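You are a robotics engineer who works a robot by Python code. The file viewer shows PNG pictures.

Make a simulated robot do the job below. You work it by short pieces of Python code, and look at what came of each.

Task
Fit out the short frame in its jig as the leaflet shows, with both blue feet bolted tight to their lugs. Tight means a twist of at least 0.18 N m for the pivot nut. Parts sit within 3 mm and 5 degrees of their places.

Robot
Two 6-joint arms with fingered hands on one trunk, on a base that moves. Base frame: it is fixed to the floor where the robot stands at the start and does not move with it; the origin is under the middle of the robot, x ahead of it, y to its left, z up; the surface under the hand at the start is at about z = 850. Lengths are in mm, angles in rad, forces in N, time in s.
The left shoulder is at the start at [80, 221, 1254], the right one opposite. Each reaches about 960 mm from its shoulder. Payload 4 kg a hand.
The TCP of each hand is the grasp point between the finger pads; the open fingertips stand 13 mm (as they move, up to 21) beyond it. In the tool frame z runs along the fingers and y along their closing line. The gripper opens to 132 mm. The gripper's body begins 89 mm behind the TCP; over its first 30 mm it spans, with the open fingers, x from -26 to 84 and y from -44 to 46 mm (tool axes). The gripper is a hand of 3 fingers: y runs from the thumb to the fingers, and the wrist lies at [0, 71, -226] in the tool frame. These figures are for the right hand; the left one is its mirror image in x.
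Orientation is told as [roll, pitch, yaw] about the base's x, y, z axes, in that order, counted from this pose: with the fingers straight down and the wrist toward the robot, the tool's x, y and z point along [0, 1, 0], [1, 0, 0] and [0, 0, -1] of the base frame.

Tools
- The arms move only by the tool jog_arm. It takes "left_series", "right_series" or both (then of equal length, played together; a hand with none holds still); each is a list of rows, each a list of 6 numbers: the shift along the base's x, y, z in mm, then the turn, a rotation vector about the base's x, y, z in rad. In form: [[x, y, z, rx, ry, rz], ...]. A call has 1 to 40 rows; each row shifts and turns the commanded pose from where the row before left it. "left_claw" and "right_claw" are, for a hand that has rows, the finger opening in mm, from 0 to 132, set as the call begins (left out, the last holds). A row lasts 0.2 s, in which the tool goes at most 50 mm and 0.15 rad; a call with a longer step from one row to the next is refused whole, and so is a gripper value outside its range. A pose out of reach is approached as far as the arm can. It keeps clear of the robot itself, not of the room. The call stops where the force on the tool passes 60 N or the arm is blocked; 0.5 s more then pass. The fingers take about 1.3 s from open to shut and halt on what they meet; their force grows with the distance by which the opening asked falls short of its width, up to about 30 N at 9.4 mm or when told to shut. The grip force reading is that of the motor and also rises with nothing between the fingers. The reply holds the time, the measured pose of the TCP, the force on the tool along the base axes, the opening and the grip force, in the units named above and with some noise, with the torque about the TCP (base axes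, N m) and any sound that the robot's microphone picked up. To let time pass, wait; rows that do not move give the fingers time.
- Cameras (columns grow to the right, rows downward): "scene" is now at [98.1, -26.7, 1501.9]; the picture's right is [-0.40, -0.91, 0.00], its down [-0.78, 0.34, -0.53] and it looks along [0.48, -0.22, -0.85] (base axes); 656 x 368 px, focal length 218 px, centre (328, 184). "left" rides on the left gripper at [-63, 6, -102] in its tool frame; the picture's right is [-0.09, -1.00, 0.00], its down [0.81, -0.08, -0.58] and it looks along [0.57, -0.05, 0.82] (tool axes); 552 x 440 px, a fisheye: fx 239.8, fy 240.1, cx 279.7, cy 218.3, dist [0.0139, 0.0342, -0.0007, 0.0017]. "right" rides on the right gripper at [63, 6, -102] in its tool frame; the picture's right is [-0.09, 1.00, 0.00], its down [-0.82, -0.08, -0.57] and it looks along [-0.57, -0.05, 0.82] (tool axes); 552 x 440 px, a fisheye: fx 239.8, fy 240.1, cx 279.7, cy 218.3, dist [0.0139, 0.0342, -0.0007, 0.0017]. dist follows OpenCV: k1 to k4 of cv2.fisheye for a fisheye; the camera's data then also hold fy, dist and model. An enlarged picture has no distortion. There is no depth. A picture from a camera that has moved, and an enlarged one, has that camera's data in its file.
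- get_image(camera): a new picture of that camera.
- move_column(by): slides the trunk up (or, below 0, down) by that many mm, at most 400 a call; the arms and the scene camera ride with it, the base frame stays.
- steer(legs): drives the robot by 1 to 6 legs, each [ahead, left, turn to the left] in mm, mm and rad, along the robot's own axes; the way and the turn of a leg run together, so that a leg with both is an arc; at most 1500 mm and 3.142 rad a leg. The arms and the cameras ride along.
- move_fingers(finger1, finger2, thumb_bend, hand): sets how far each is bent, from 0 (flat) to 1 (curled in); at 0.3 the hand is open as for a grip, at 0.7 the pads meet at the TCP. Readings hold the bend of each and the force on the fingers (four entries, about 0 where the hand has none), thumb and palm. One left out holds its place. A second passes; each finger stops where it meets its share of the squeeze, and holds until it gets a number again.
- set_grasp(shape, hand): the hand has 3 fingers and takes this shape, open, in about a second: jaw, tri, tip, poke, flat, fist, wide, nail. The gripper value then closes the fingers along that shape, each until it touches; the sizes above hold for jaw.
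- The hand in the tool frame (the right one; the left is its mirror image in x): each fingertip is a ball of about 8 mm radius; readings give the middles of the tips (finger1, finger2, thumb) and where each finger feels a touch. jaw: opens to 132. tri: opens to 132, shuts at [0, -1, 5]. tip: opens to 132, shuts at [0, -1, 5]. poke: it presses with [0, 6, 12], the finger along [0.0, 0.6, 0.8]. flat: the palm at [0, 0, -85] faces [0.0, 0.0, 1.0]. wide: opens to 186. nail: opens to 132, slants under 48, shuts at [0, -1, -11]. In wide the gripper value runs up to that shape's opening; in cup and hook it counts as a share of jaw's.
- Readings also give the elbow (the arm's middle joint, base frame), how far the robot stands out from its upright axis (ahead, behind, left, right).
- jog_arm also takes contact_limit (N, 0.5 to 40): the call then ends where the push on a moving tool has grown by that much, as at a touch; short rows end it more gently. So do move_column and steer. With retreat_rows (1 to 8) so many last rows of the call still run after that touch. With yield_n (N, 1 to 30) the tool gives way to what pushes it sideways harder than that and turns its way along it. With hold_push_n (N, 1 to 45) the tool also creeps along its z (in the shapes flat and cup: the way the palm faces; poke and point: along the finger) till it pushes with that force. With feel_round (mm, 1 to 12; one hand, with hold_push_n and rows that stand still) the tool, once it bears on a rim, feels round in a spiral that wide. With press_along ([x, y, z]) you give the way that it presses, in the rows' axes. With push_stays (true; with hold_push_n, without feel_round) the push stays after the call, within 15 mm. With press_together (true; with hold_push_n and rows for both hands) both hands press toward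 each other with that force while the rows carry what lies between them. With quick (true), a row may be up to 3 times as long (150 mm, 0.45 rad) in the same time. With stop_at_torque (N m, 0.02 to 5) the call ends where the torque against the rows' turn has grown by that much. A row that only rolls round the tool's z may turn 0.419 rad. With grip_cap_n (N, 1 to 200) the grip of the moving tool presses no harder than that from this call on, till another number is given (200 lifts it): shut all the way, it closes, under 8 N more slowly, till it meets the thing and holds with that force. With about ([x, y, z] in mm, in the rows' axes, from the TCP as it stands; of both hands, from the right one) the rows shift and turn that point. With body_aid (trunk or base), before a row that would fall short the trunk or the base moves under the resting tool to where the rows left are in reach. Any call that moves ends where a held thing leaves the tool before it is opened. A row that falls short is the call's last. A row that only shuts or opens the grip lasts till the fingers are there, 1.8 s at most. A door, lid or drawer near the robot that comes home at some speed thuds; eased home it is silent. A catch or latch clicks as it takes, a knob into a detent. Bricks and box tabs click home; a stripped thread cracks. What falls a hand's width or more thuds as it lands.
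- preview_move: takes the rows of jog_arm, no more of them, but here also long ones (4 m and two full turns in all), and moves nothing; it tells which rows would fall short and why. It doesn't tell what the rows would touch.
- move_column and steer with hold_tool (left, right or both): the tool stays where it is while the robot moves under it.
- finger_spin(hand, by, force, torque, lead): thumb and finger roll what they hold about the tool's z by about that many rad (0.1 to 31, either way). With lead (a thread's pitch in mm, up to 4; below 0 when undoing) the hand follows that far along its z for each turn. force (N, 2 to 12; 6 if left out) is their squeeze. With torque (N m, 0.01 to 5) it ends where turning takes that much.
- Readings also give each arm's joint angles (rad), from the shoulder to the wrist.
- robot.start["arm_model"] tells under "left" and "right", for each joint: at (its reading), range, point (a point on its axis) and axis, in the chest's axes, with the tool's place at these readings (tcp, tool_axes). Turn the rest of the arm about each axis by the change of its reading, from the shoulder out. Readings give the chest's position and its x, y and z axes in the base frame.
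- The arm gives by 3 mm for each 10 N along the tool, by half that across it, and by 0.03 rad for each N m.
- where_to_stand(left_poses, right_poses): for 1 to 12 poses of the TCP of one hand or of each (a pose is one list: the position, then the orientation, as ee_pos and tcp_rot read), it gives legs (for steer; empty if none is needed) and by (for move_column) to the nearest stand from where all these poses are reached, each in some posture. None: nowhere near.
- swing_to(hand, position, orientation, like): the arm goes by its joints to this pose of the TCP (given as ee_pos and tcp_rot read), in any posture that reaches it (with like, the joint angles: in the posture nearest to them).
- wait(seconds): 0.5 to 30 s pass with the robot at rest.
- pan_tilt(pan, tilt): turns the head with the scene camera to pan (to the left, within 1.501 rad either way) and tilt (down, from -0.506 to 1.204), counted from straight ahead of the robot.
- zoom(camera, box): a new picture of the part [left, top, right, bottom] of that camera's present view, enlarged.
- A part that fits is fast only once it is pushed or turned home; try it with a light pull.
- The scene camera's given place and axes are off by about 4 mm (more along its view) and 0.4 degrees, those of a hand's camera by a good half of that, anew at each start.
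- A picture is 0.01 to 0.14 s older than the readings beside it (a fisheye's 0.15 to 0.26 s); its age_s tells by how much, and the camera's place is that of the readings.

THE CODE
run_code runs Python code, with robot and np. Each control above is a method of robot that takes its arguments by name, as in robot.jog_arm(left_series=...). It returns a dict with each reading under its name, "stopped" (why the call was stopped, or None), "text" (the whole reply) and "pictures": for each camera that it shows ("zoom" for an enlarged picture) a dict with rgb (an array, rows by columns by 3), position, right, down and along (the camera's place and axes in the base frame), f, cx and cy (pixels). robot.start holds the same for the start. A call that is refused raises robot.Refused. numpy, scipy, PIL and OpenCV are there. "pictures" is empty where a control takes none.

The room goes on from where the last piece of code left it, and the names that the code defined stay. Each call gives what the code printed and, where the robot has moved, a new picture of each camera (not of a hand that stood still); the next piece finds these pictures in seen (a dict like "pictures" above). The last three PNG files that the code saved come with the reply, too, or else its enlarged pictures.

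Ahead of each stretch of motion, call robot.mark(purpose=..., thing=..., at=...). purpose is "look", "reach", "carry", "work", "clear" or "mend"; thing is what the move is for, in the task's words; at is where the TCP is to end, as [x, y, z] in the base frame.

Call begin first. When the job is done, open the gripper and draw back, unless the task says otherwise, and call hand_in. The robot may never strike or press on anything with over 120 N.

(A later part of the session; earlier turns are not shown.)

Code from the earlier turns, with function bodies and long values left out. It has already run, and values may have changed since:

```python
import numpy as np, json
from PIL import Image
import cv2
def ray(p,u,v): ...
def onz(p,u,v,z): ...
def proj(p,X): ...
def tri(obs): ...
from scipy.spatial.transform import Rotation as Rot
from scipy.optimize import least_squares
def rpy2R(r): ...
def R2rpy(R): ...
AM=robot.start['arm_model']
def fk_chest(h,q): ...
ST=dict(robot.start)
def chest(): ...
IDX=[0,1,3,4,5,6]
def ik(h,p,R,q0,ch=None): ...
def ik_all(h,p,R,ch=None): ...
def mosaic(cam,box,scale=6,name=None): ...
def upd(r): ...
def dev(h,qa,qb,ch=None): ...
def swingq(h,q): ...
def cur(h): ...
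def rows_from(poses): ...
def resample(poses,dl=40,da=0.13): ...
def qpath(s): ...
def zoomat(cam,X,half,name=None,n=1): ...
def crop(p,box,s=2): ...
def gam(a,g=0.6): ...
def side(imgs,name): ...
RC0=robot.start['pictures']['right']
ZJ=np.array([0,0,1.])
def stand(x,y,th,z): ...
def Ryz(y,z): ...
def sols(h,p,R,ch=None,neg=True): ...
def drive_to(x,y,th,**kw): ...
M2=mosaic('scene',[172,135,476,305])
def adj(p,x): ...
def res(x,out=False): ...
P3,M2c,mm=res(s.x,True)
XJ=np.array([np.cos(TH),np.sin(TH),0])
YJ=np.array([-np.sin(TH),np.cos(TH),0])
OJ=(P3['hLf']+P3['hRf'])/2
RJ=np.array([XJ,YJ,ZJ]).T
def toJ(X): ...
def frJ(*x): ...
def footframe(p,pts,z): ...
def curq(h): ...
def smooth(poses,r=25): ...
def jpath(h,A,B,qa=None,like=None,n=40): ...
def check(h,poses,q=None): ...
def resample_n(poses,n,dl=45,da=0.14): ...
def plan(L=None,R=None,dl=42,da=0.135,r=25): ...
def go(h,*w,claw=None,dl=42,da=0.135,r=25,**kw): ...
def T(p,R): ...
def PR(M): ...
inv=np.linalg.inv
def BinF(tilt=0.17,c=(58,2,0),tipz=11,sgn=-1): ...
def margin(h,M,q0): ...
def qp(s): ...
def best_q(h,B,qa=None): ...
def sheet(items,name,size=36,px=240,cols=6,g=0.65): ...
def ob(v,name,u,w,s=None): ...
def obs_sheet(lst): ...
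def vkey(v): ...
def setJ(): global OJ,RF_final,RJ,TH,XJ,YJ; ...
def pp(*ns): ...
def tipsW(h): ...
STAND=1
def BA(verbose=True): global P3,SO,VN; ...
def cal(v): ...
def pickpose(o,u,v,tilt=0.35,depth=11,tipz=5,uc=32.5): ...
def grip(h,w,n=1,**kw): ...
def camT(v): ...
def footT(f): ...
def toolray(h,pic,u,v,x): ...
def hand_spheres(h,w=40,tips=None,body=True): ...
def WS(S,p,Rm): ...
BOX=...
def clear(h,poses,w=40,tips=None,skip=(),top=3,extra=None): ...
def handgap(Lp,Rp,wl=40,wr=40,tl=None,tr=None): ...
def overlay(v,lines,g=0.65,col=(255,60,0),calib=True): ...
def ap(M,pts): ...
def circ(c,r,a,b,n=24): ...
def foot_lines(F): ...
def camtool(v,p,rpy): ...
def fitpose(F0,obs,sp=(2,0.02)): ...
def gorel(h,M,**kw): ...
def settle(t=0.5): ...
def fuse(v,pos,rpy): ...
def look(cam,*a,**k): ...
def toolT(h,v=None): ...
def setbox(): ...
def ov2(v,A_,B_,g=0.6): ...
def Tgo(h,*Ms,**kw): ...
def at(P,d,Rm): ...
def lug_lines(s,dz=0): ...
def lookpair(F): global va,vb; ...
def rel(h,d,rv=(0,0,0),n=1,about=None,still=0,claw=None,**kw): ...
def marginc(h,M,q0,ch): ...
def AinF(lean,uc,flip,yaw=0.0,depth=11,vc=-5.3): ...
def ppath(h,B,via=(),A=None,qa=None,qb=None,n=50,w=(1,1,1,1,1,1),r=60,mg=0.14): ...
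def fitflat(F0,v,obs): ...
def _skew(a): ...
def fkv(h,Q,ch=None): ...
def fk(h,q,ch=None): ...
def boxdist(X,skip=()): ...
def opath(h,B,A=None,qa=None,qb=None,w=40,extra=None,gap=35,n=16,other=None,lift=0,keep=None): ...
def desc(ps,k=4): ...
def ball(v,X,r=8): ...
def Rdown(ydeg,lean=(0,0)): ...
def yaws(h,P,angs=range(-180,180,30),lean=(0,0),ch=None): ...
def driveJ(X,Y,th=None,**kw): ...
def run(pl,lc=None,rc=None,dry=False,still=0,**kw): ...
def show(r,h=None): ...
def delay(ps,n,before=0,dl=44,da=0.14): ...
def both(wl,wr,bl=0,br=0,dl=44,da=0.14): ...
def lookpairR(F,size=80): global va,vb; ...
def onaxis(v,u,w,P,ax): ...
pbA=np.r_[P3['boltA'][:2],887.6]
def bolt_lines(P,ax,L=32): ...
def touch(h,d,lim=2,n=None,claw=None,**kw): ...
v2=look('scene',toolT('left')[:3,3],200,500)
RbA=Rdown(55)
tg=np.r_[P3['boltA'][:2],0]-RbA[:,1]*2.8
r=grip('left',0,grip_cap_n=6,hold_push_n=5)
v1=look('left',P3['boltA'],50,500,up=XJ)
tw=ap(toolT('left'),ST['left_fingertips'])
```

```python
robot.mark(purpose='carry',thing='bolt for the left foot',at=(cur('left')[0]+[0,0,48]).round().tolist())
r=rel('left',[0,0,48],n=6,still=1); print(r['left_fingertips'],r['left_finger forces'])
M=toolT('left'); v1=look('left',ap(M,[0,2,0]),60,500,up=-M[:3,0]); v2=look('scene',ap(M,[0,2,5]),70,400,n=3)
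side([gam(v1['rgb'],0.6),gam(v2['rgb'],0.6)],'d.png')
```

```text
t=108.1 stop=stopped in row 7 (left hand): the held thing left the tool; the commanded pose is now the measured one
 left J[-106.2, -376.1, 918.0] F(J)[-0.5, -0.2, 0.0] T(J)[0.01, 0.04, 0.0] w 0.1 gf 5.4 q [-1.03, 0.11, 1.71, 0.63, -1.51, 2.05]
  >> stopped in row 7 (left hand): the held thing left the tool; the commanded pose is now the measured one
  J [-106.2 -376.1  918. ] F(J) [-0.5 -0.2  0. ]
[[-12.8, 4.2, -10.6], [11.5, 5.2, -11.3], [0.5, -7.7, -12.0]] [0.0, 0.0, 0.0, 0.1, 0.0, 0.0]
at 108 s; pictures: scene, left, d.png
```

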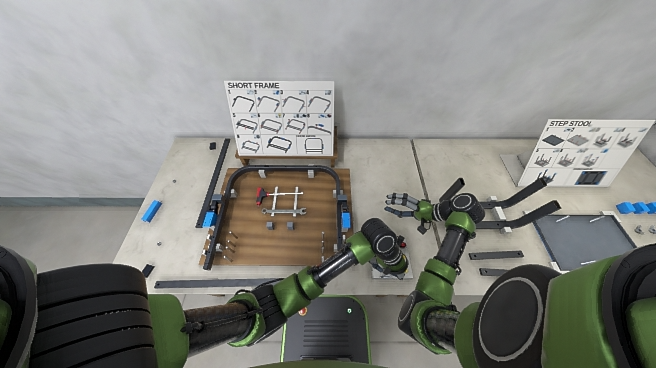

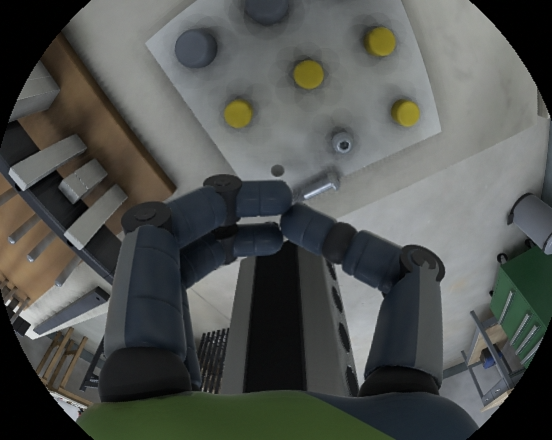

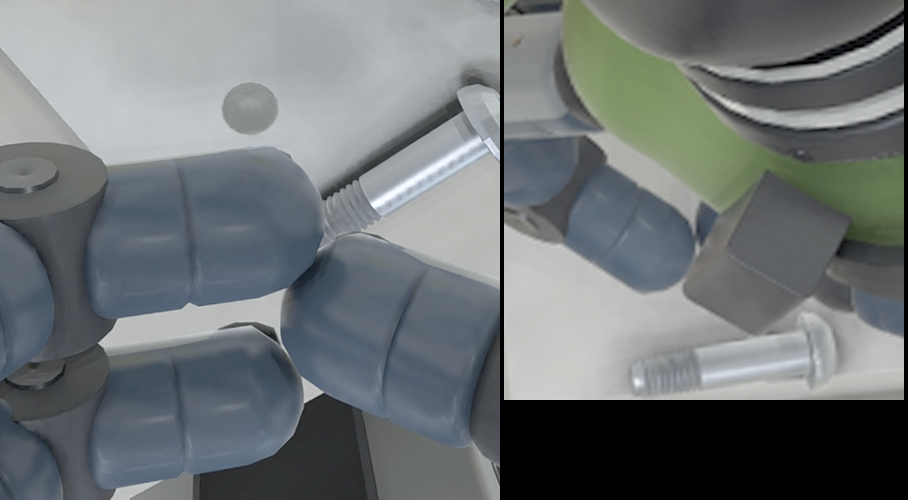

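```python
settle(1.0)
v1=look('left',frJ(-120,-390,878),90,600,up=XJ); v2=look('scene',frJ(-120,-390,878),110,600,n=3)
side([gam(v1['rgb'],0.8),gam(v2['rgb'],0.9)],'d.png')
```

```text
at 109 s; pictures: scene, d.png
```

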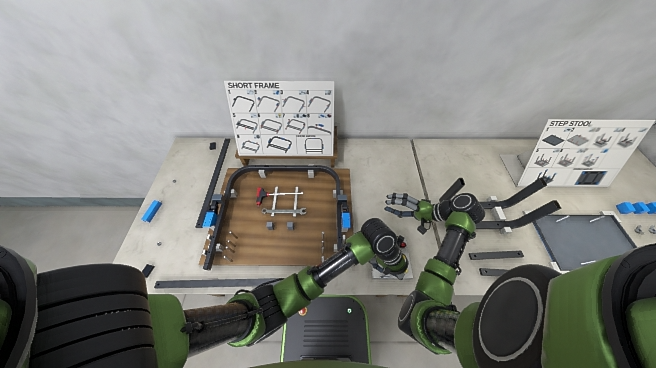

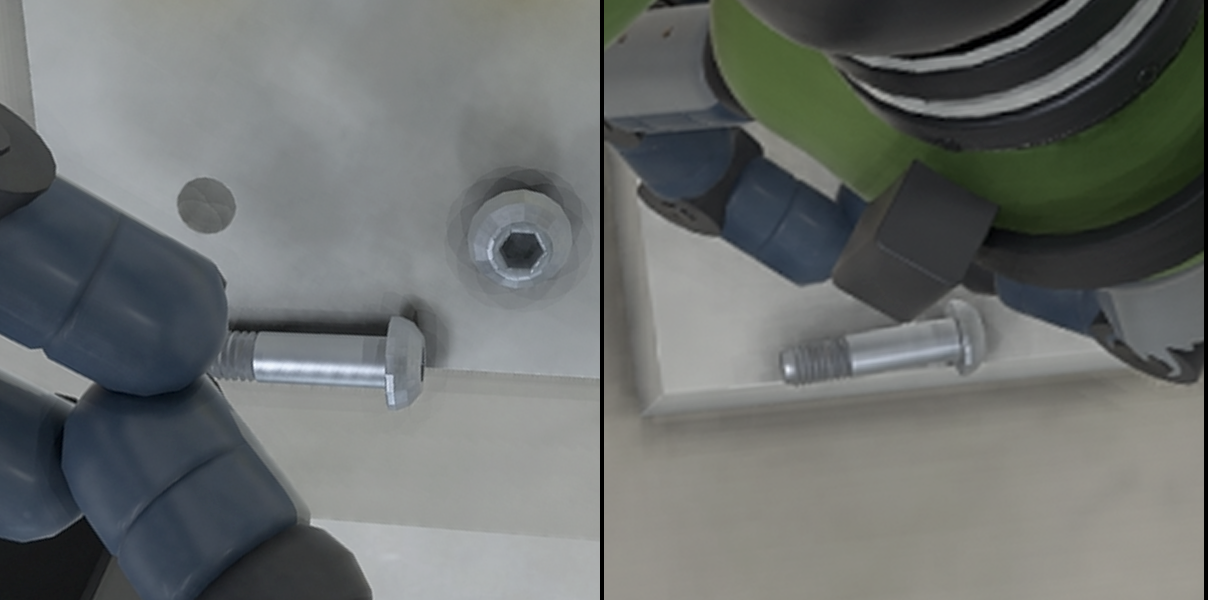

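```python
c1=cal(v1);c2=cal(v2); zp=874.4
hd=onz(c1,386,361,zp+6.85); th=onz(c1,254,357,zp+4.9); hole=onz(c1,206,205,zp); e1=onz(c1,440,369,zp); e2=onz(c1,598,378,zp)
print('head underside',toJ(hd),'thread start',toJ(th),'hole',toJ(hole),'edge',toJ(e1),toJ(e2),'B',toJ(onz(c1,521,250,887)))
print('scene: tip',toJ(onz(c2,786-604,367,zp+4)),'thread',toJ(onz(c2,849-604,357,zp+4.9)),'underside',toJ(onz(c2,962-604,339,zp+6.85)),'top',toJ(onz(c2,985-604,336,zp+7.2)),'corner',toJ(onz(c2,663-604,395,zp)),'edge',toJ(onz(c2,1080-604,355,zp)))
print(tri([(c1,386,361),(c2,962-604,339)]),tri([(c1,254,357),(c2,849-604,357)]))
```

```text
head underside [-125.07 -401.8   881.25] thread start [-126.82 -381.75  879.3 ] hole [-104.47 -374.18  874.4 ] edge [-129.62 -409.88  874.4 ] [-129.51 -433.61  874.4 ] B [-104.09 -419.19  887.  ]
scene: tip [-127.69 -372.26  878.4 ] thread [-127.13 -383.82  879.3 ] underside [-126.18 -404.62  881.25] top [-126.09 -408.86  881.6 ] corner [-129.95 -350.1   874.4 ] edge [-130.19 -428.18  874.4 ]
(array([ 263.94, -622.62,  881.47]), [1.49, 1.49]) (array([ 265.72, -602.25,  880.31]), [0.96, 0.96])
at 109 s; pictures: none, as the robot has not moved
```

```python
def boltT(P,t,phi):
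    """bolt frame: x = axis toward the tip, y = toward the thumb, z = x cross y"""
    t=np.array(t,float);t/=np.linalg.norm(t); n0=np.cross(t,ZJ);n0/=np.linalg.norm(n0); up=np.cross(n0,t)
    n=n0*np.cos(phi)+up*np.sin(phi); return T(P,np.array([t,n,np.cross(t,n)]).T)
def S_in_B(s0=7.0,al=np.radians(31.5),off=1.3):
    y=np.array([-np.sin(al),-np.cos(al),0]); z=np.array([0,0,1.]); Rm=Ryz(y,z)
    return T(np.array([s0,0,-off])-Rm@[-6,0,4.5],Rm)
BA0=boltT(frJ(-125.2,-401.8,881.25),RJ@[-0.075,0.992,-0.095],np.radians(9)); print(RJ.T@BA0[:3,:3])
GS=BA0@S_in_B()
print([q[IDX].round(2) for q in ik_all('left',*PR(GS)) if q[5]<0])
for a_ in(17,10):
    tips=[[-12,a_,5],[12,a_,5],[0,-a_,4]]; print(np.array([toJ(x) for x in ap(GS,tips)]).round(1).tolist())
BOX['footR']=([25,-267.8,909],[85,-241,951.5]); BOX['earR']=([85,-267.3,922],[123,-241,948.5]); BOX['blockR']=([136,-261.3,922],[159,-225,957.8]); BOX['lugR']=([102,-261.3,927],[136,-246,947.3]); BOX['cradR']=([56,-266,860],[85,-241,914])
BOX['footL']=([25,240,909],[85,267,951.5]); BOX['earL']=([85,240.5,922],[123,266.5,948.5]); BOX['blockL']=([136,225,922],[159,261.3,957.8]); BOX['lugL']=([102,246,927],[136,261.3,947.3]); BOX['cradL']=([56,241,860],[85,266,914])
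for ph in(10,30,45,60):
    M=boltT(frJ(112.3,-267.3-31.7+15,937.1),YJ,np.radians(ph))@S_in_B()
    print(ph,[q[IDX].round(2) for q in ik_all('left',*PR(M)) if q[5]<0]); clear('left',[PR(M)],4); clear('left',[PR(M)],16)
    handgap([PR(M)],[cur('right')],4,50)
```

```text
[[-0.08  0.98  0.16]
 [ 0.99  0.09 -0.08]
 [-0.1   0.16 -0.98]]
[array([-1.42,  0.23,  1.43, -0.78, -1.86, -1.18])]
[[-142.9, -400.1, 879.0], [-129.0, -419.3, 882.9], [-109.0, -389.4, 884.7]]
[[-137.3, -395.9, 879.6], [-123.4, -415.1, 883.5], [-114.6, -393.6, 884.2]]
10 [array([-0.87,  0.24,  1.56, -0.82, -1.55, -1.78])]
 clear left [('earR', (-0.8, 0, 30)), ('blockR', (2.0, 0, 33)), ('lugR', (4.5, 0, 31))]
 clear left [('blockR', (-1.2, 0, 32)), ('earR', (0.3, 0, 29)), ('lugR', (1.9, 0, 30))]
 hand gap 65.2 row 0 [27, 0]
30 [array([-1.  ,  0.12,  1.59, -1.14, -1.44, -1.49])]
 clear left [('earR', (-0.0, 0, 29)), ('footR', (5.2, 0, 3)), ('lugR', (5.8, 0, 30))]
 clear left [('earR', (-1.7, 0, 29)), ('lugR', (3.7, 0, 29)), ('blockR', (5.5, 0, 31))]
 hand gap 75.5 row 0 [27, 0]
45 [array([-1.08,  0.07,  1.51, -1.41, -1.42, -1.22])]
 clear left [('earR', (0.3, 0, 29)), ('footR', (5.3, 0, 3)), ('lugR', (6.4, 0, 29))]
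 clear left [('earR', (-1.3, 0, 28)), ('lugR', (4.8, 0, 28)), ('footR', (7.3, 0, 3))]
 hand gap 82.4 row 0 [24, 28]
60 [array([-1.13,  0.07,  1.34, -1.67, -1.49, -0.93])]
 clear left [('earR', (0.7, 0, 29)), ('footR', (5.5, 0, 4)), ('lugR', (6.7, 0, 29))]
 clear left [('earR', (-0.4, 0, 28)), ('lugR', (5.5, 0, 28)), ('footR', (7.5, 0, 48))]
 hand gap 86.1 row 0 [24, 28]
at 109 s; pictures: none, as the robot has not moved
```

```python
robot.mark(purpose='mend',thing='fallen bolt (pick it up by its shank)',at=GS[:3,3].round().tolist())
r=show(robot.set_grasp(shape='jaw',hand='left'),'left')
pre=PR(T([0,0,14],np.eye(3))@GS); pre2=PR(T([0,0,30],np.eye(3))@GS)
wl=opath('left',pre2,qb=np.array([-1.42,0.23,0,1.43,-0.78,-1.86,-1.18]),w=60,gap=35,other=WS(hand_spheres('right',50),*cur('right')))+[pre]
pl=plan(L=wl); desc(pl['left'],3); c_=clear('left',pl['left'][:8],132); c_=clear('left',pl['left'][5:],20); handgap(pl['left'],[cur('right')]*99,60,50)
run(pl,dry=True)
```

```text
t=110.0 stop=None
 left J[-106.2, -376.0, 917.9] F(J)[0.5, -0.1, 0.0] T(J)[0.03, 0.02, 0.01] w 130.0 gf 0.2 q [-1.03, 0.11, 1.71, 0.63, -1.51, 2.05]
[-106, -376, 918] z[0.0, 0.0, -1.0] | [-101, -388, 942] z[0.2, -0.1, -1.0] | [-98, -398, 955] z[0.4, -0.2, -0.9] | [-95, -407, 962] z[0.5, -0.3, -0.8] | [-95, -414, 966] z[0.5, -0.4, -0.8] | [-96, -420, 967] z[0.5, -0.5, -0.7] | [-98, -423, 966] z[0.4, -0.5, -0.7] | [-102, -424, 962] z[0.3, -0.5, -0.8] | [-108, -420, 953] z[0.3, -0.4, -0.9] | [-117, -409, 934] z[0.2, -0.2, -1.0]
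 clear left [('plate', (21.2, 0, 28)), ('board', (46.4, 0, 14)), ('stopsR', (51.0, 0, 14))]
 clear left [('plate', (-2.2, 24, 14)), ('table', (33.9, 24, 0)), ('board', (99.3, 24, 31))]
 hand gap 52.7 row 0 [49, 49]
 left: 29 rows, ik err 0.0000, margins [0.44 0.54 0.72 2.07 0.09 0.96], end q [-1.42  0.23  0.    1.47 -0.79 -1.89 -1.21], elbow zmin 1097
['left hand would fall short: row 7, 8, 9, 10, 11, 12, 13, 14, 15, 16, 17, 18, 19, 20, 21, 22, 23, 24, 25, 26, 27, 28, 29 (row 7: the arm would meet the other arm; short by 3.0 mm and 0.105 rad; no clear posture reaches the last pose from here; it does with the base -100.0 mm ahead and 0.0 to the left']
at 110 s; pictures: scene, left
```

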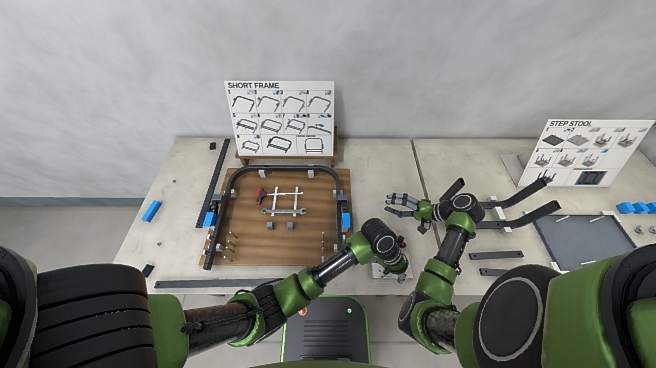

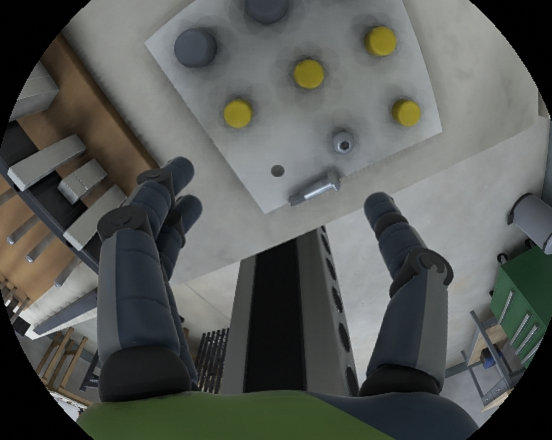

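```python
r=driveJ(-485,-188,hold_tool='left')
def armspheres(h):
    p,Rm,pt=fk(h,curq(h)); sh=chest()[0]+chest()[1]@np.array(AM[h]['point'][1]); e,w_=pt[3],pt[5]
    return np.vstack([WS(hand_spheres(h,ST[h+'_width']),*cur(h)),[np.r_[e+(w_-e)*s,55 if s else 72] for s in(0,.25,.5,.75)],[np.r_[sh+(e-sh)*s,65] for s in(.5,.75)]])
wl=opath('left',pre2,qb=np.array([-1.2,0.3,0,1.3,-0.78,-1.7,-1.3]),w=60,gap=35,other=armspheres('right'))+[pre]
pl=plan(L=wl); desc(pl['left'],3); c_=clear('left',pl['left'][:8],132); c_=clear('left',pl['left'][5:-2],20)
run(pl,dry=True)
```

```text
t=116.0 stop=None
 left J[-108.9, -375.8, 917.6] F(J)[-7.7, -1.3, -2.2] T(J)[0.25, -0.79, -0.36] w 132.4 gf 0.0 q [-0.82, 0.29, 1.47, 0.66, -1.59, 1.83]
 right J[-23.5, -413.9, 1001.1] F(J)[8.0, 1.8, 2.4] T(J)[-0.05, 0.35, -0.01] w 51.2 gf 0.0 q [0.58, -0.01, 1.74, 0.72, -1.87, -1.66]
chest J [-485.2 -189.5 1465.3]
[-109, -376, 918] z[0.0, 0.0, -1.0] | [-113, -384, 940] z[0.2, -0.1, -1.0] | [-113, -390, 953] z[0.4, -0.1, -0.9] | [-113, -395, 960] z[0.5, -0.3, -0.8] | [-112, -397, 962] z[0.5, -0.4, -0.8] | [-111, -399, 962] z[0.5, -0.5, -0.7] | [-112, -399, 960] z[0.4, -0.5, -0.8] | [-114, -398, 956] z[0.3, -0.4, -0.8] | [-117, -400, 946] z[0.2, -0.3, -0.9] | [-122, -400, 924] z[0.2, -0.1, -1.0]
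 clear left [('plate', (22.3, 0, 28)), ('board', (47.3, 0, 14)), ('stopsR', (51.5, 0, 14))]
 clear left [('plate', (27.4, 21, 0)), ('table', (66.1, 21, 0)), ('tubeR', (102.7, 15, 38))]
 left: 28 rows, ik err 0.0000, margins [0.7  0.61 0.81 2.06 0.12 1.17], end q [-1.17  0.3   0.    1.37 -0.8  -1.69 -1.37], elbow zmin 1101
every row is in reach
at 116 s; pictures: scene, right
```

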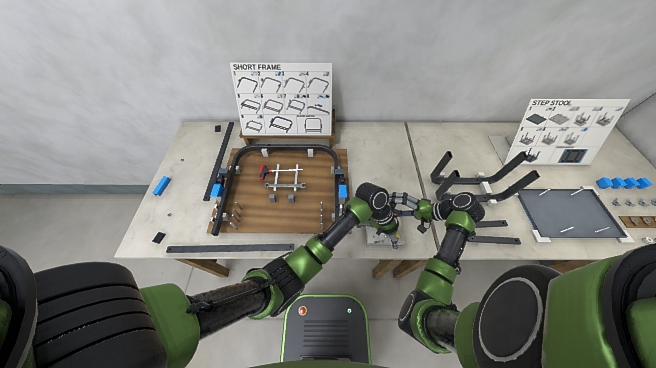

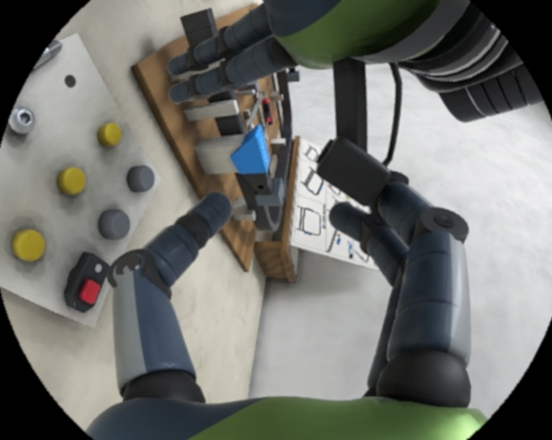

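```python
robot.mark(purpose='mend',thing='right hand, off the left hand',at=frJ(85,-415,1000).round().tolist())
p0,Ra=cur('right')
r=go('right',(p0+RJ@[25,0,3],Ra),(frJ(85,-415,1000),Ra),dl=25)
r=settle(); show(r)
```

```text
right: 5 rows, ik err 0.0000, margins [1.3  0.45 0.83 2.14 0.14 1.35], end q [ 0.45  0.25  0.    1.41  0.72 -1.73 -1.6 ], elbow zmin 1090
t=117.6 stop=None
 right J[82.2, -415.9, 1000.3] F(J)[-0.1, 0.7, -0.6] T(J)[0.0, 0.0, -0.05] w 49.5 gf 0.1 q [0.46, 0.24, 1.42, 0.72, -1.74, -1.62]
  right J [  82.2 -415.9 1000.3]  miss(J) [-2.8 -0.9  0.3] rot miss [  3. -10.   8.]
t=118.1 stop=None
 left J[-106.8, -376.4, 918.8] F(J)[0.1, -0.2, 0.1] T(J)[0.01, 0.0, 0.06] w 132.4 gf 0.1 q [-0.8, 0.3, 1.46, 0.68, -1.59, 1.84]
 right J[82.5, -415.9, 1000.2] F(J)[0.3, -0.1, -0.1] T(J)[-0.03, -0.0, -0.01] w 49.5 gf 0.1 q [0.46, 0.24, 1.42, 0.72, -1.74, -1.62]
at 118 s; pictures: scene, right
```

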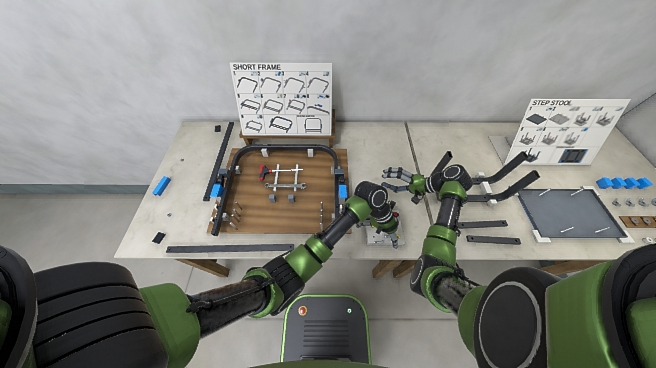

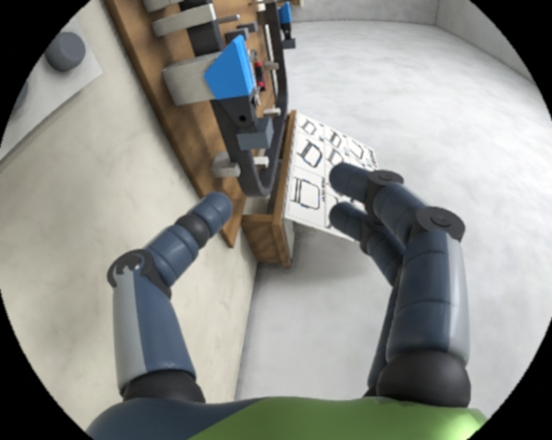

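```python
def scenepic():
    p=dict(robot.get_image(camera='scene')['pictures']['scene']); p['cam']='scene'; p['B']=np.array([p['right'],p['down'],p['along']]).T; p['stand']=STAND; return p
S2=cal(dict(M2,f=217.9,cx=328,cy=184)); S3=cal(scenepic())
for a_,b_ in[((521,185),(449,154)),((604,184),(531,154)),((625,210),(539,172)),((490,208),(434,178))]:
    X,e=tri([(S2,*a_),(S3,*b_)]); print(toJ(X).round(),e)
BOX['stool']=([60,-1250,850],[300,-680,990])
def armS(h,q,w=40):
    p,Rm,pt=fk(h,q); sh=chest()[0]+chest()[1]@np.array(AM[h]['point'][1]); e,w_=pt[3],pt[5]
    return np.vstack([WS(hand_spheres(h,w),p,Rm),[np.r_[e+(w_-e)*s,55 if s else 72] for s in(0,.25,.5,.75)],[np.r_[sh+(e-sh)*s,65] for s in(.5,.75)]])
def sgap(A_,B_): return (np.linalg.norm(A_[:,None,:3]-B_[None,:,:3],axis=2)-A_[:,None,3]-B_[None,:,3]).min()
wl=opath('left',pre2,qb=np.array([-1.2,0.3,0,1.3,-0.78,-1.7,-1.3]),w=60,gap=35)+[pre,PR(GS)]
q=curq('left');LS=[]
for p,Rm in resample(wl,60,0.3): q,_=ik('left',p,Rm,q); LS.append(armS('left',q,60))
LS=np.vstack(LS); Rr=cur('right')[1]
for P in[(82,-416,1000),(40,-480,1010),(0,-500,1020),(20,-540,1030),(60,-560,1060),(0,-560,1030)]:
    m,q=margin('right',T(frJ(*P),Rr),curq('right')); A_=armS('right',q,50); print(P,round(m,2),q[IDX].round(2),round(sgap(A_,LS)),round((boxdist((A_[:,:3]-OJ)@RJ)-A_[:,3]).min()))
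```

```text
[ 160. -657. 1061.] [2.58, 2.58]
[  209. -1041.   997.] [2.0, 2.0]
[  78. -962. 1052.] [2.83, 2.83]
[ 167. -675.  877.] [1.8, 1.8]
(82, -416, 1000) 0.27 [ 0.46  0.25  1.41  0.72 -1.73 -1.62] -43 73
(40, -480, 1010) 0.14 [ 0.62  0.24  1.45  0.71 -1.87 -1.72] -23 58
(0, -500, 1020) 0.05 [ 0.71  0.19  1.55  0.71 -1.96 -1.76] -7 85
(20, -540, 1030) 0.04 [ 0.74  0.31  1.42  0.71 -1.97 -1.8 ] -9 62
(60, -560, 1060) 0.03 [ 0.72  0.44  1.31  0.71 -1.97 -1.76] -2 47
(0, -560, 1030) 0.0 [ 0.8   0.3   1.42  0.69 -2.01 -1.85] -1 74
at 118 s; pictures: none, as the robot has not moved
```

```python
for a_,b_ in[((520,186),(448,155)),((541,206),(468,173)),((602,185),(529,155)),((623,210),(537,172))]:
    for z_ in(950,1000): print(z_,toJ(onz(S2,*a_,z_)).round(),toJ(onz(S3,*b_,z_)).round(),end=' ')
    print()
v1=look('scene',frJ(100,-800,930),520,700)
c_=cal(dict(RC0,cam='right',B=np.array([RC0['right'],RC0['down'],RC0['along']]).T,stand=0))
Image.fromarray(np.hstack([v1['rgb'],cv2.resize(RC0['rgb'][270:390,270:400],(758,700),interpolation=cv2.INTER_CUBIC)])).save('d.png')
```

```text
950 [ 227. -770.  950.] [ 244. -728.  950.] 1000 [ 196. -718. 1000.] [ 203. -692. 1000.] 
950 [ 139. -808.  950.] [ 147. -784.  950.] 1000 [ 115. -753. 1000.] [ 112. -745. 1000.] 
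950 [  232. -1098.   950.] [  245. -1089.   950.] 1000 [  201. -1024.  1000.] [  204. -1029.  1000.] 
950 [  124. -1104.   950.] [  153. -1078.   950.] 1000 [  101. -1029.  1000.] [  118. -1019.  1000.]
at 118 s; pictures: d.png
```

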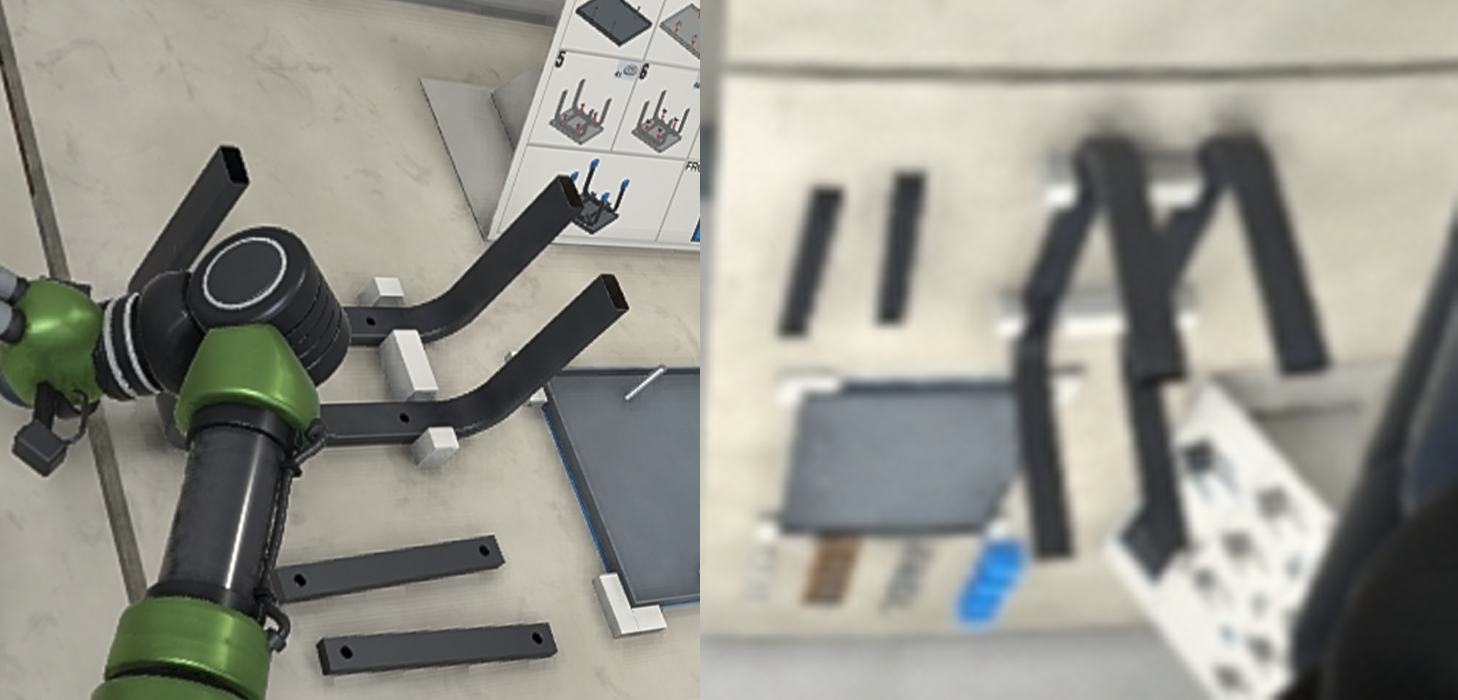

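```python
rc=lambda u,w:(c_,270+(u-700)/758*130,270+w/700*120)
for a_,b_ in[((231,163),(1305,366)),((568,198),(1160,575)),((613,291),(1053,553))]:
    X,e=tri([(cal(v1),*a_),rc(*b_)]); print(toJ(X).round(),e)
print(toJ(onz(*rc(1160,376),1050)),toJ(onz(*rc(1110,140),880)),toJ(onz(*rc(1235,140),880)))
```

```text
[ 167. -664. 1048.] [0.4, 0.4]
[ 139. -917. 1080.] [3.78, 3.78]
[  78. -960. 1045.] [0.75, 0.75]
[  73.82 -660.23 1050.  ] [  70.71 -655.21  880.  ] [ 158.64 -658.4   880.  ]
at 118 s; pictures: none, as the robot has not moved
```

```python
BOX['stool']=([58,-980,850],[182,-648,1052])
q0_=curq('right'); best=[]; rng=np.random.default_rng(1); LS2=LS[::2]
for i in range(2500):
    q=q0_.copy(); q[[0,1,3,4,5]]+=rng.uniform([-0.1,-0.5,-0.3,-0.4,-0.1],[0.7,0.6,0.7,0.4,0.5])
    A_=armS('right',q,50); g1=sgap(A_,LS2)
    if g1<22: continue
    g2=(boxdist((A_[:,:3]-OJ)@RJ)-A_[:,3]).min()
    if g2>40: best.append((round(np.abs(q-q0_).sum(),2),q,round(g1),round(g2)))
best.sort(key=lambda x:x[0])
for b in best[:5]: p,Rm,pt=fk('right',b[1]); print(b[0],b[1][IDX].round(2),b[2:],toJ(p).round(),toJ(pt[5]).round(),toJ(pt[3]).round())
```

```text
0.68 [ 0.96  0.14  1.41  0.76 -1.7  -1.62] (35, 47) [  -3. -613.  963.] [-159. -764. 1056.] [-356. -485. 1100.]
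0.68 [ 0.84  0.13  1.45  0.75 -1.6  -1.62] (27, 46) [  32. -576.  964.] [-121. -727. 1062.] [-350. -474. 1099.]
0.68 [ 0.65  0.64  1.43  0.73 -1.81 -1.62] (22, 104) [ 171. -591. 1206.] [  46. -758. 1318.] [-207. -565. 1187.]
0.74 [ 0.49  0.79  1.28  0.73 -1.75 -1.62] (36, 173) [ 239. -514. 1251.] [ 133. -697. 1358.] [-149. -547. 1229.]
0.76 [ 0.61  0.69  1.46  0.59 -1.73 -1.62] (25, 133) [ 204. -596. 1225.] [  64. -737. 1354.] [-189. -562. 1199.]
at 118 s; pictures: none, as the robot has not moved
```

```python
qR=np.array([0.47,0.78,0,1.25,0.73,-1.73,-1.62])
wr=[cur('right')]+[fk('right',q0_+(qR-q0_)*s)[:2] for s in np.linspace(0,1,14)[1:]]
wl=opath('left',pre2,qb=np.array([-1.2,0.3,0,1.3,-0.78,-1.7,-1.3]),w=60,gap=35)+[pre]
nl=len(resample(wl,44,0.14))-1
pl={'left':resample_n(wl,nl,44,0.14),'right':delay(wr,nl,0,dl=36)}
clear('right',pl['right'],50); print(handgap(pl['left'],pl['right'],60,50))
robot.mark(purpose='mend',thing='fallen bolt (pick it up by its shank)',at=GS[:3,3].round().tolist())
r=run(pl,lc=18,still=1)
def bolt_lines(P,ax,L=31.7):
    P=np.array(P,float);ax=np.array(ax,float); a=np.cross(ax,[0.3,0.2,0.5]);a/=np.linalg.norm(a);b=np.cross(ax,a)
    return [circ(P,6.85,a,b),circ(P-ax*5.6,3.5,a,b),circ(P+ax*20,3.8,a,b),circ(P+ax*L,2.8,a,b),[P-ax*5.6,P+ax*L]]
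def tipballs(v,h): return [ball(v,X) for X in ap(toolT(h),ST[h+'_fingertips'])]
v1=look('left',ap(BA0,[8,0,-6]),75,650,up=XJ)
side([ov2(v1,bolt_lines(BA0[:3,3],BA0[:3,0])+[[frJ(-129.6,-430,874.4),frJ(-129.6,-350,874.4)]],tipballs(v1,'left'),0.7)],'d.png')
print((inv(GS)@toolT('left')).round(3))
```

```text
clear right [('stool', (14.6, 0, 52)), ('plate', (73.1, 0, 38)), ('table', (93.4, 0, 38))]
 hand gap 54.0 row 0 [49, 49]
54.0
 left: 27 rows, ik err 0.0000, margins [0.7  0.7  0.92 2.06 0.12 1.17], end q [-1.17  0.31  0.    1.37 -0.8  -1.69 -1.37], elbow zmin 1111
 right: 27 rows, ik err 0.0000, margins [1.4  0.71 1.16 2.13 0.27 1.38], end q [ 0.47  0.78  0.    1.25  0.73 -1.73 -1.62], elbow zmin 1112
t=124.2 stop=None
 left J[-123.9, -400.1, 900.2] F(J)[0.1, -0.2, -0.1] T(J)[0.0, -0.01, 0.01] w 17.7 gf 0.0 q [-1.18, 0.31, 1.37, -0.8, -1.7, -1.37]
 right J[243.1, -502.7, 1236.3] F(J)[0.5, 0.1, 0.0] T(J)[0.0, -0.02, 0.01] w 49.5 gf 0.0 q [0.47, 0.77, 1.27, 0.74, -1.74, -1.62]
  left J [-123.9 -400.1  900.2]  miss(J) [-0.7 -1.  -1.1] rot miss [ 4.  3. -0.]
  right J [ 243.1 -502.7 1236.3]  miss(J) [ 0.3  0.8 -0.7] rot miss [4. 1. 1.]
[[  1.    -0.    -0.01   2.27]
 [  0.     1.     0.    -0.1 ]
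 [  0.01  -0.     1.   -12.84]
 [  0.     0.     0.     1.  ]]
at 124 s; pictures: scene, right, left, d.png
```

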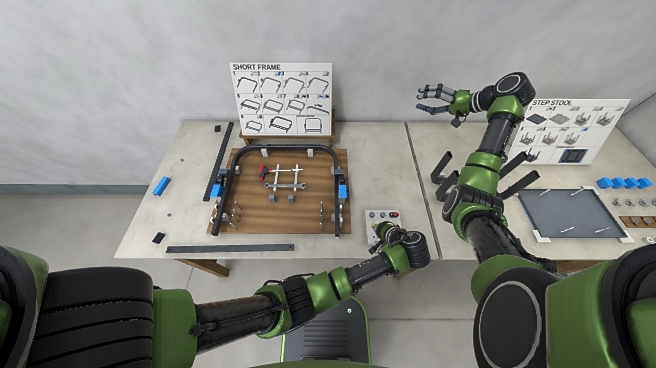

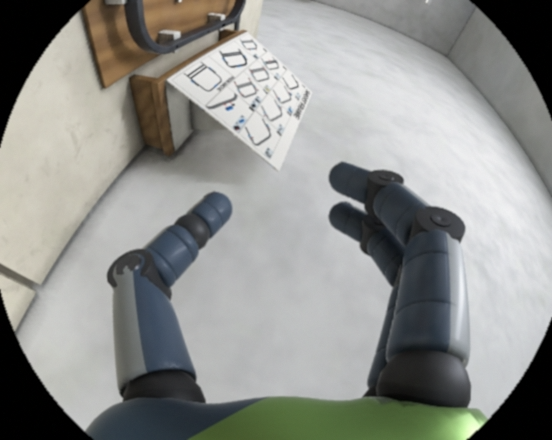

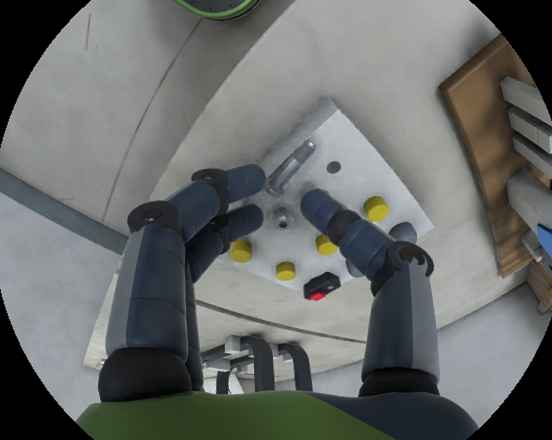

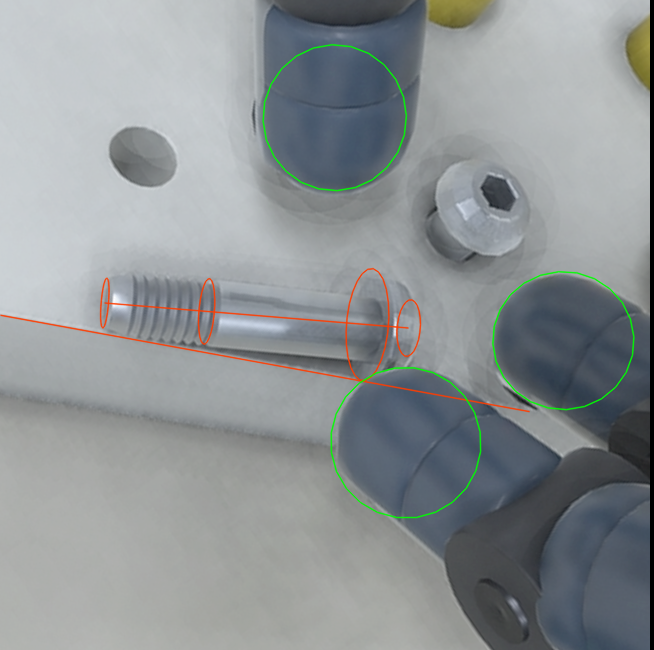

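```python
BA0=T(RJ@[-0.6,-0.6,0],np.eye(3))@BA0
def S_in_B(s0=7.0,al=np.radians(31.5),off=1.3,piv=0.07):
    y=np.array([-np.sin(al),-np.cos(al),0]); z=np.array([0,0,1.]); Rm=Rot.from_rotvec([0,-piv,0]).as_matrix()@Ryz(y,z)
    return T(np.array([s0,0,-off])-Rm@[-6,0,4.5],Rm)
GS=BA0@S_in_B()
for a_ in(17,10): print(np.array([toJ(x) for x in ap(GS,[[-12,a_,5],[12,a_,5],[0,-a_,4]])]).round(1).tolist())
if ap(GS,[12,17,5])[2]<883.5: GS=BA0@S_in_B(piv=-0.07); print('flipped',np.array([toJ(x) for x in ap(GS,[[-12,17,5],[12,17,5],[0,-17,4]])]).round(1).tolist())
r=Tgo('left',T([0,0,3],np.eye(3))@GS,dl=6)
r=touch('left',[0,0,-7],2.5,n=7,still=2); print(r['left_finger forces'])
v1=look('left',ap(BA0,[6,0,-2]),65,650,up=XJ)
side([ov2(v1,bolt_lines(BA0[:3,3],BA0[:3,0])+[[frJ(-129.6,-430,874.4),frJ(-129.6,-350,874.4)]],tipballs(v1,'left'),0.7)],'d.png')
print((inv(GS)@toolT('left'))[:3,3],ap(inv(BA0)@toolT('left'),ST['left_fingertips']))
```

```text
[[-143.6, -400.7, 879.2], [-129.9, -419.7, 884.5], [-109.5, -390.0, 884.5]]
[[-137.9, -396.6, 879.6], [-124.3, -415.6, 884.9], [-115.2, -394.1, 884.1]]
 left: 2 rows, ik err 0.0000, margins [0.7  0.72 1.17 2.07 0.32 1.63], end q [-1.16  0.26  0.    1.4  -0.77 -1.62 -1.33], elbow zmin 1114
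t=125.2 stop=None
 left J[-125.2, -400.3, 890.7] F(J)[-0.1, -0.7, -0.2] T(J)[-0.02, -0.0, -0.02] w 17.7 gf 0.0 q [-1.17, 0.26, 1.41, -0.78, -1.63, -1.33]
  left J [-125.2 -400.3  890.7]  miss(J) [-1.3 -0.6  0.2] rot miss [ 1.  1. -1.]
t=126.7 stop=stopped in row 5 (left hand): the force on the tool changed by as much as was asked; the commanded pose now lies on the row's line, as far along as the tool got
 left J[-123.8, -399.2, 890.5] F(J)[0.1, 0.1, 0.4] T(J)[0.03, -0.01, -0.01] w 17.8 gf 0.0 q [-1.17, 0.26, 1.4, -0.78, -1.62, -1.32]
  >> stopped in row 5 (left hand): the force on the tool changed by as much as was asked; the commanded pose now lies on the row's line, as far along as the tool got
  J [-123.8 -399.2  890.5] F(J) [0.1 0.1 0.4]
[0.0, 0.0, 0.0, 0.1, 0.3, 0.0]
[ 0.71 -0.03 -2.74] [[  2.75 -17.33  -3.39]
 [-17.57  -4.64  -4.89]
 [ 10.77  18.49  -4.16]]
at 127 s; pictures: scene, left, d.png
```

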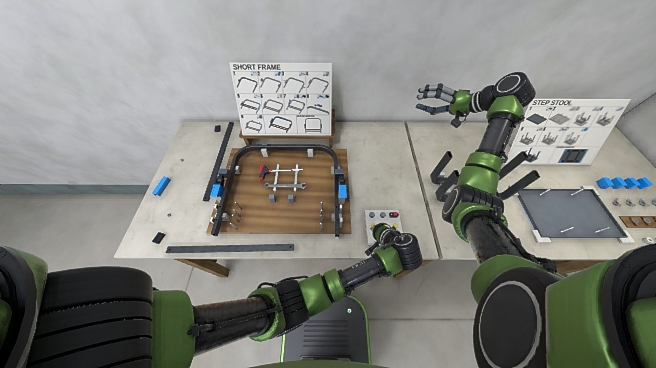

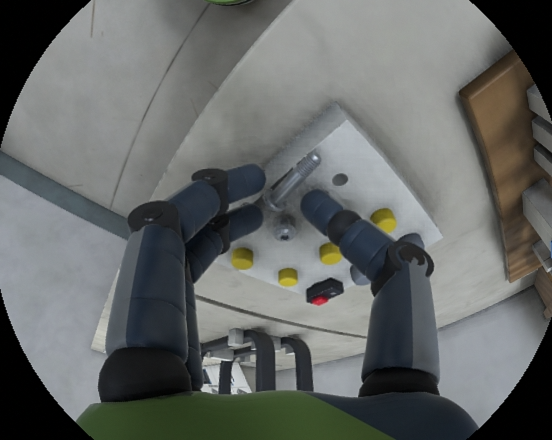

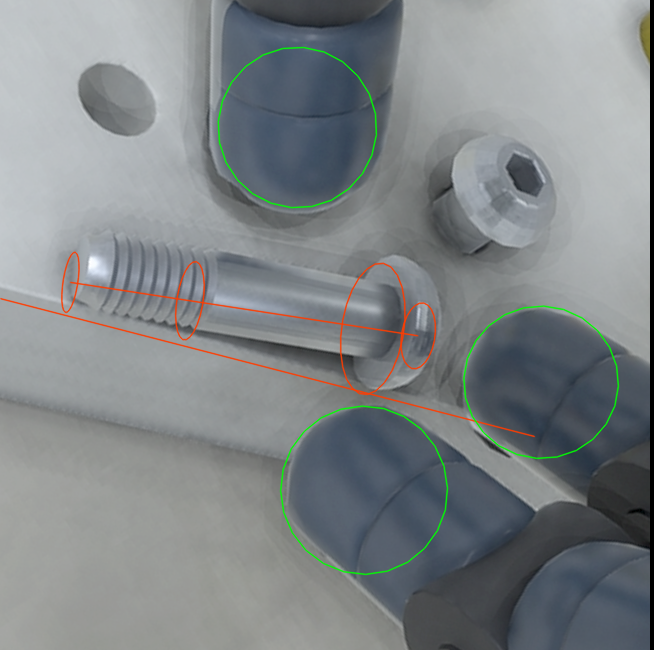

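```python
P3['holeA']=frJ(-104.45,-374.25,874.4)
def localize(v,obs,sp=1.3,sr=0.0012,smm=0.12):
    """shift of the true camera against its reading, from known points"""
    c_=cal(v)
    def mk(x):
        q=dict(c_); D=Rot.from_rotvec(x[3:]).as_matrix(); q['position']=c_['position']+x[:3]
        for k in('right','down','along'): q[k]=D@c_[k]
        return q
    def f(x):
        q=mk(x); return np.r_[np.concatenate([(proj(q,X)-(u,w))*np.linalg.norm(X-q['position'])/q['f']/smm for X,u,w in obs]),x[:3]/sp,x[3:]/sr]
    s=least_squares(f,np.zeros(6),x_scale=[1,1,1,.001,.001,.001]); print(' camera shift(J)',(RJ.T@s.x[:3]).round(2),'res',(s.fun[:-6]*smm).round(2)); return mk(s.x),s.x[:3]
cl,sh=localize(v1,[(P3['holeA'],117,99),(P3['boltB'],526,174)],sp=2.5)
M=T(sh,np.eye(3))@toolT('left')
hd=onz(cl,391,323,881.25); th=onz(cl,209,288,879.3); print(toJ(hd),toJ(th),'edge',toJ(onz(cl,0,287,874.4)))
Bn=boltT(hd,th-hd,np.radians(9))
print('tips',np.array([toJ(x) for x in ap(M,ST['left_fingertips'])]).round(1).tolist())
print('pinch centre in bolt frame',ap(inv(Bn)@M,[-6,0,4.5]),'tips shut',ap(inv(Bn)@M,[[-12,10,5],[12,10,5],[0,-10,4]]))
```

```text
camera shift(J) [-0.88  0.7  -0.51] res [-0.01  0.04  0.01 -0.04]
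[-125.66 -403.86  881.25] [-126.49 -383.63  879.3 ] edge [-129.6  -364.79  874.4 ]
tips [[-144.5, -400.2, 881.1], [-130.7, -419.2, 886.5], [-110.0, -389.0, 886.7]]
pinch centre in bolt frame [ 8.83 -0.81 -3.98] tips shut [[  8.3  -12.46  -3.47]
 [-11.7    0.73  -4.8 ]
 [  9.35  10.83  -4.49]]
at 127 s; pictures: none, as the robot has not moved
```

```python
tc=ap(M,[0,-11,4]); tB,nB=Bn[:3,0],Bn[:3,1]
def rotabout(P,rv): Rm=Rot.from_rotvec(rv).as_matrix(); return T(np.array(P)-Rm@P,Rm)
for sg in(1,-1):
    M2_=rotabout(tc,tB*0.15*sg)@M
    if ap(M2_,[-12,10,5])[2]<ap(M,[-12,10,5])[2]: break
ncl=ap(M2_,[0,-11,4])-ap(M2_,[-12,10,5]); ncl/=np.linalg.norm(ncl)
for sg in(1,-1):
    M3_=rotabout(tc,ncl*0.1*sg)@M2_
    if ap(M3_,[12,17,5])[2]>ap(M2_,[12,17,5])[2]: break
M3_=T(-tB*1.3+[0,0,0.6],np.eye(3))@M3_
print('open',np.array([toJ(x) for x in ap(M3_,ST['left_fingertips'])]).round(1).tolist())
print('shut, bolt frame',ap(inv(boltT(hd,th-hd,0))@M3_,[[-12,10,5],[0,-11,4]]), 'bend',ST['left_bend'])
r=Tgo('left',T(-sh,np.eye(3))@M3_,dl=3,da=0.07,still=1,grip_cap_n=10)
v1=look('left',ap(BA0,[6,0,-2]),65,500,up=XJ)
side([ov2(v1,bolt_lines(hd,tB),tipballs(v1,'left'),0.7)],'d.png'); print(r['left_finger forces'])
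```

```text
open [[-143.3, -401.9, 877.8], [-131.0, -420.3, 887.0], [-110.0, -390.3, 887.9]]
shut, bolt frame [[  6.95 -11.88   1.41]
 [  8.54  10.83  -6.83]] bend [0.64, 0.65, 0.64]
 left: 3 rows, ik err 0.0000, margins [0.65 0.64 1.11 1.97 0.39 1.67], end q [-1.21  0.18  0.    1.46 -0.89 -1.53 -1.19], elbow zmin 1104
t=127.6 stop=None
 left J[-123.6, -400.5, 888.9] F(J)[-0.4, -0.3, 0.6] T(J)[-0.01, 0.02, 0.0] w 17.7 gf 0.1 q [-1.22, 0.18, 1.46, -0.89, -1.54, -1.18]
  left J [-123.6 -400.5  888.9]  miss(J) [ 0.7 -0.4 -1.2] rot miss [-1.  3.  6.]
[0.0, 0.0, 0.0, 0.1, 0.1, 0.0]
at 128 s; pictures: scene, left, d.png
```

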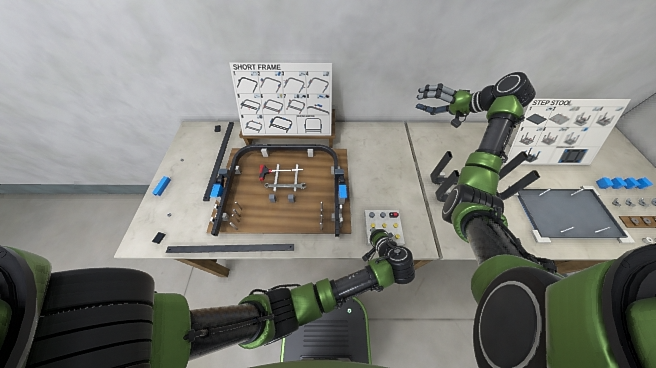

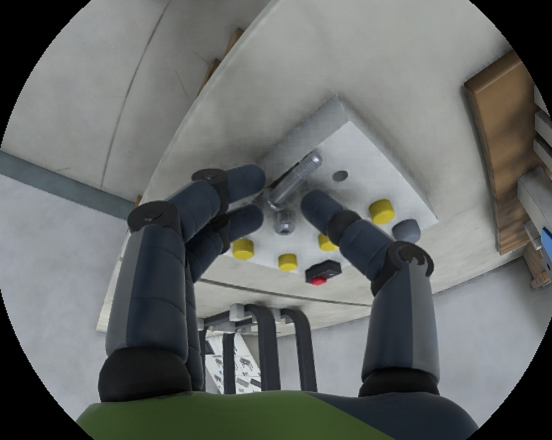

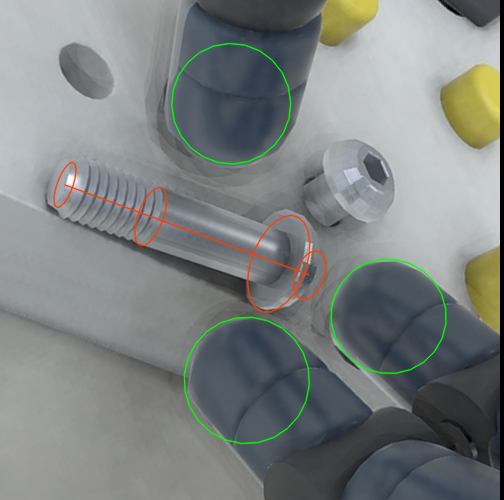

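```python
M=toolT('left'); tc=ap(M,[0,-11,4])
for sg in(1,-1):
    M2_=rotabout(tc,tB*0.07*sg)@M
    if ap(M2_,[-12,10,5])[2]<ap(M,[-12,10,5])[2]: break
r=Tgo('left',T([0,0,0.2],np.eye(3))@M2_,dl=3,da=0.08,grip_cap_n=10)
r=show(robot.move_fingers(finger1=0.8,thumb_bend=0.8,hand='left'),'left'); print(r['left_fingertips'],r['left_finger forces'],r['left_bend'])
v1=look('left',ap(BA0,[6,0,-2]),65,500,up=XJ)
side([ov2(v1,bolt_lines(hd,tB),tipballs(v1,'left'),0.7)],'d.png')
```

```text
left: 1 rows, ik err 0.0000, margins [0.63 0.64 1.12 1.91 0.48 1.82], end q [-1.24  0.18  0.    1.43 -0.96 -1.53 -1.12], elbow zmin 1104
t=128.5 stop=None
 left J[-123.5, -400.9, 889.1] F(J)[-0.2, -0.2, -0.1] T(J)[0.0, 0.05, 0.03] w 17.7 gf 0.1 q [-1.25, 0.17, 1.44, -0.97, -1.53, -1.12]
  left J [-123.5 -400.9  889.1]  miss(J) [ 0.2 -0.3  0.7] rot miss [-5. -6. -6.]
t=129.8 stop=None
 left J[-124.3, -399.5, 889.5] F(J)[0.5, 0.4, 1.6] T(J)[-0.02, -0.03, 0.01] w 2.1 gf 7.9 q [-1.25, 0.17, 1.44, -0.97, -1.53, -1.12]
[[-12.3, 11.0, 2.9], [12.0, 16.9, 5.4], [0.7, -0.8, -1.8]] [6.7, 0.0, 0.0, 0.0, 9.0, 0.1] [0.69, 0.65, 0.81]
at 130 s; pictures: scene, left, d.png
```

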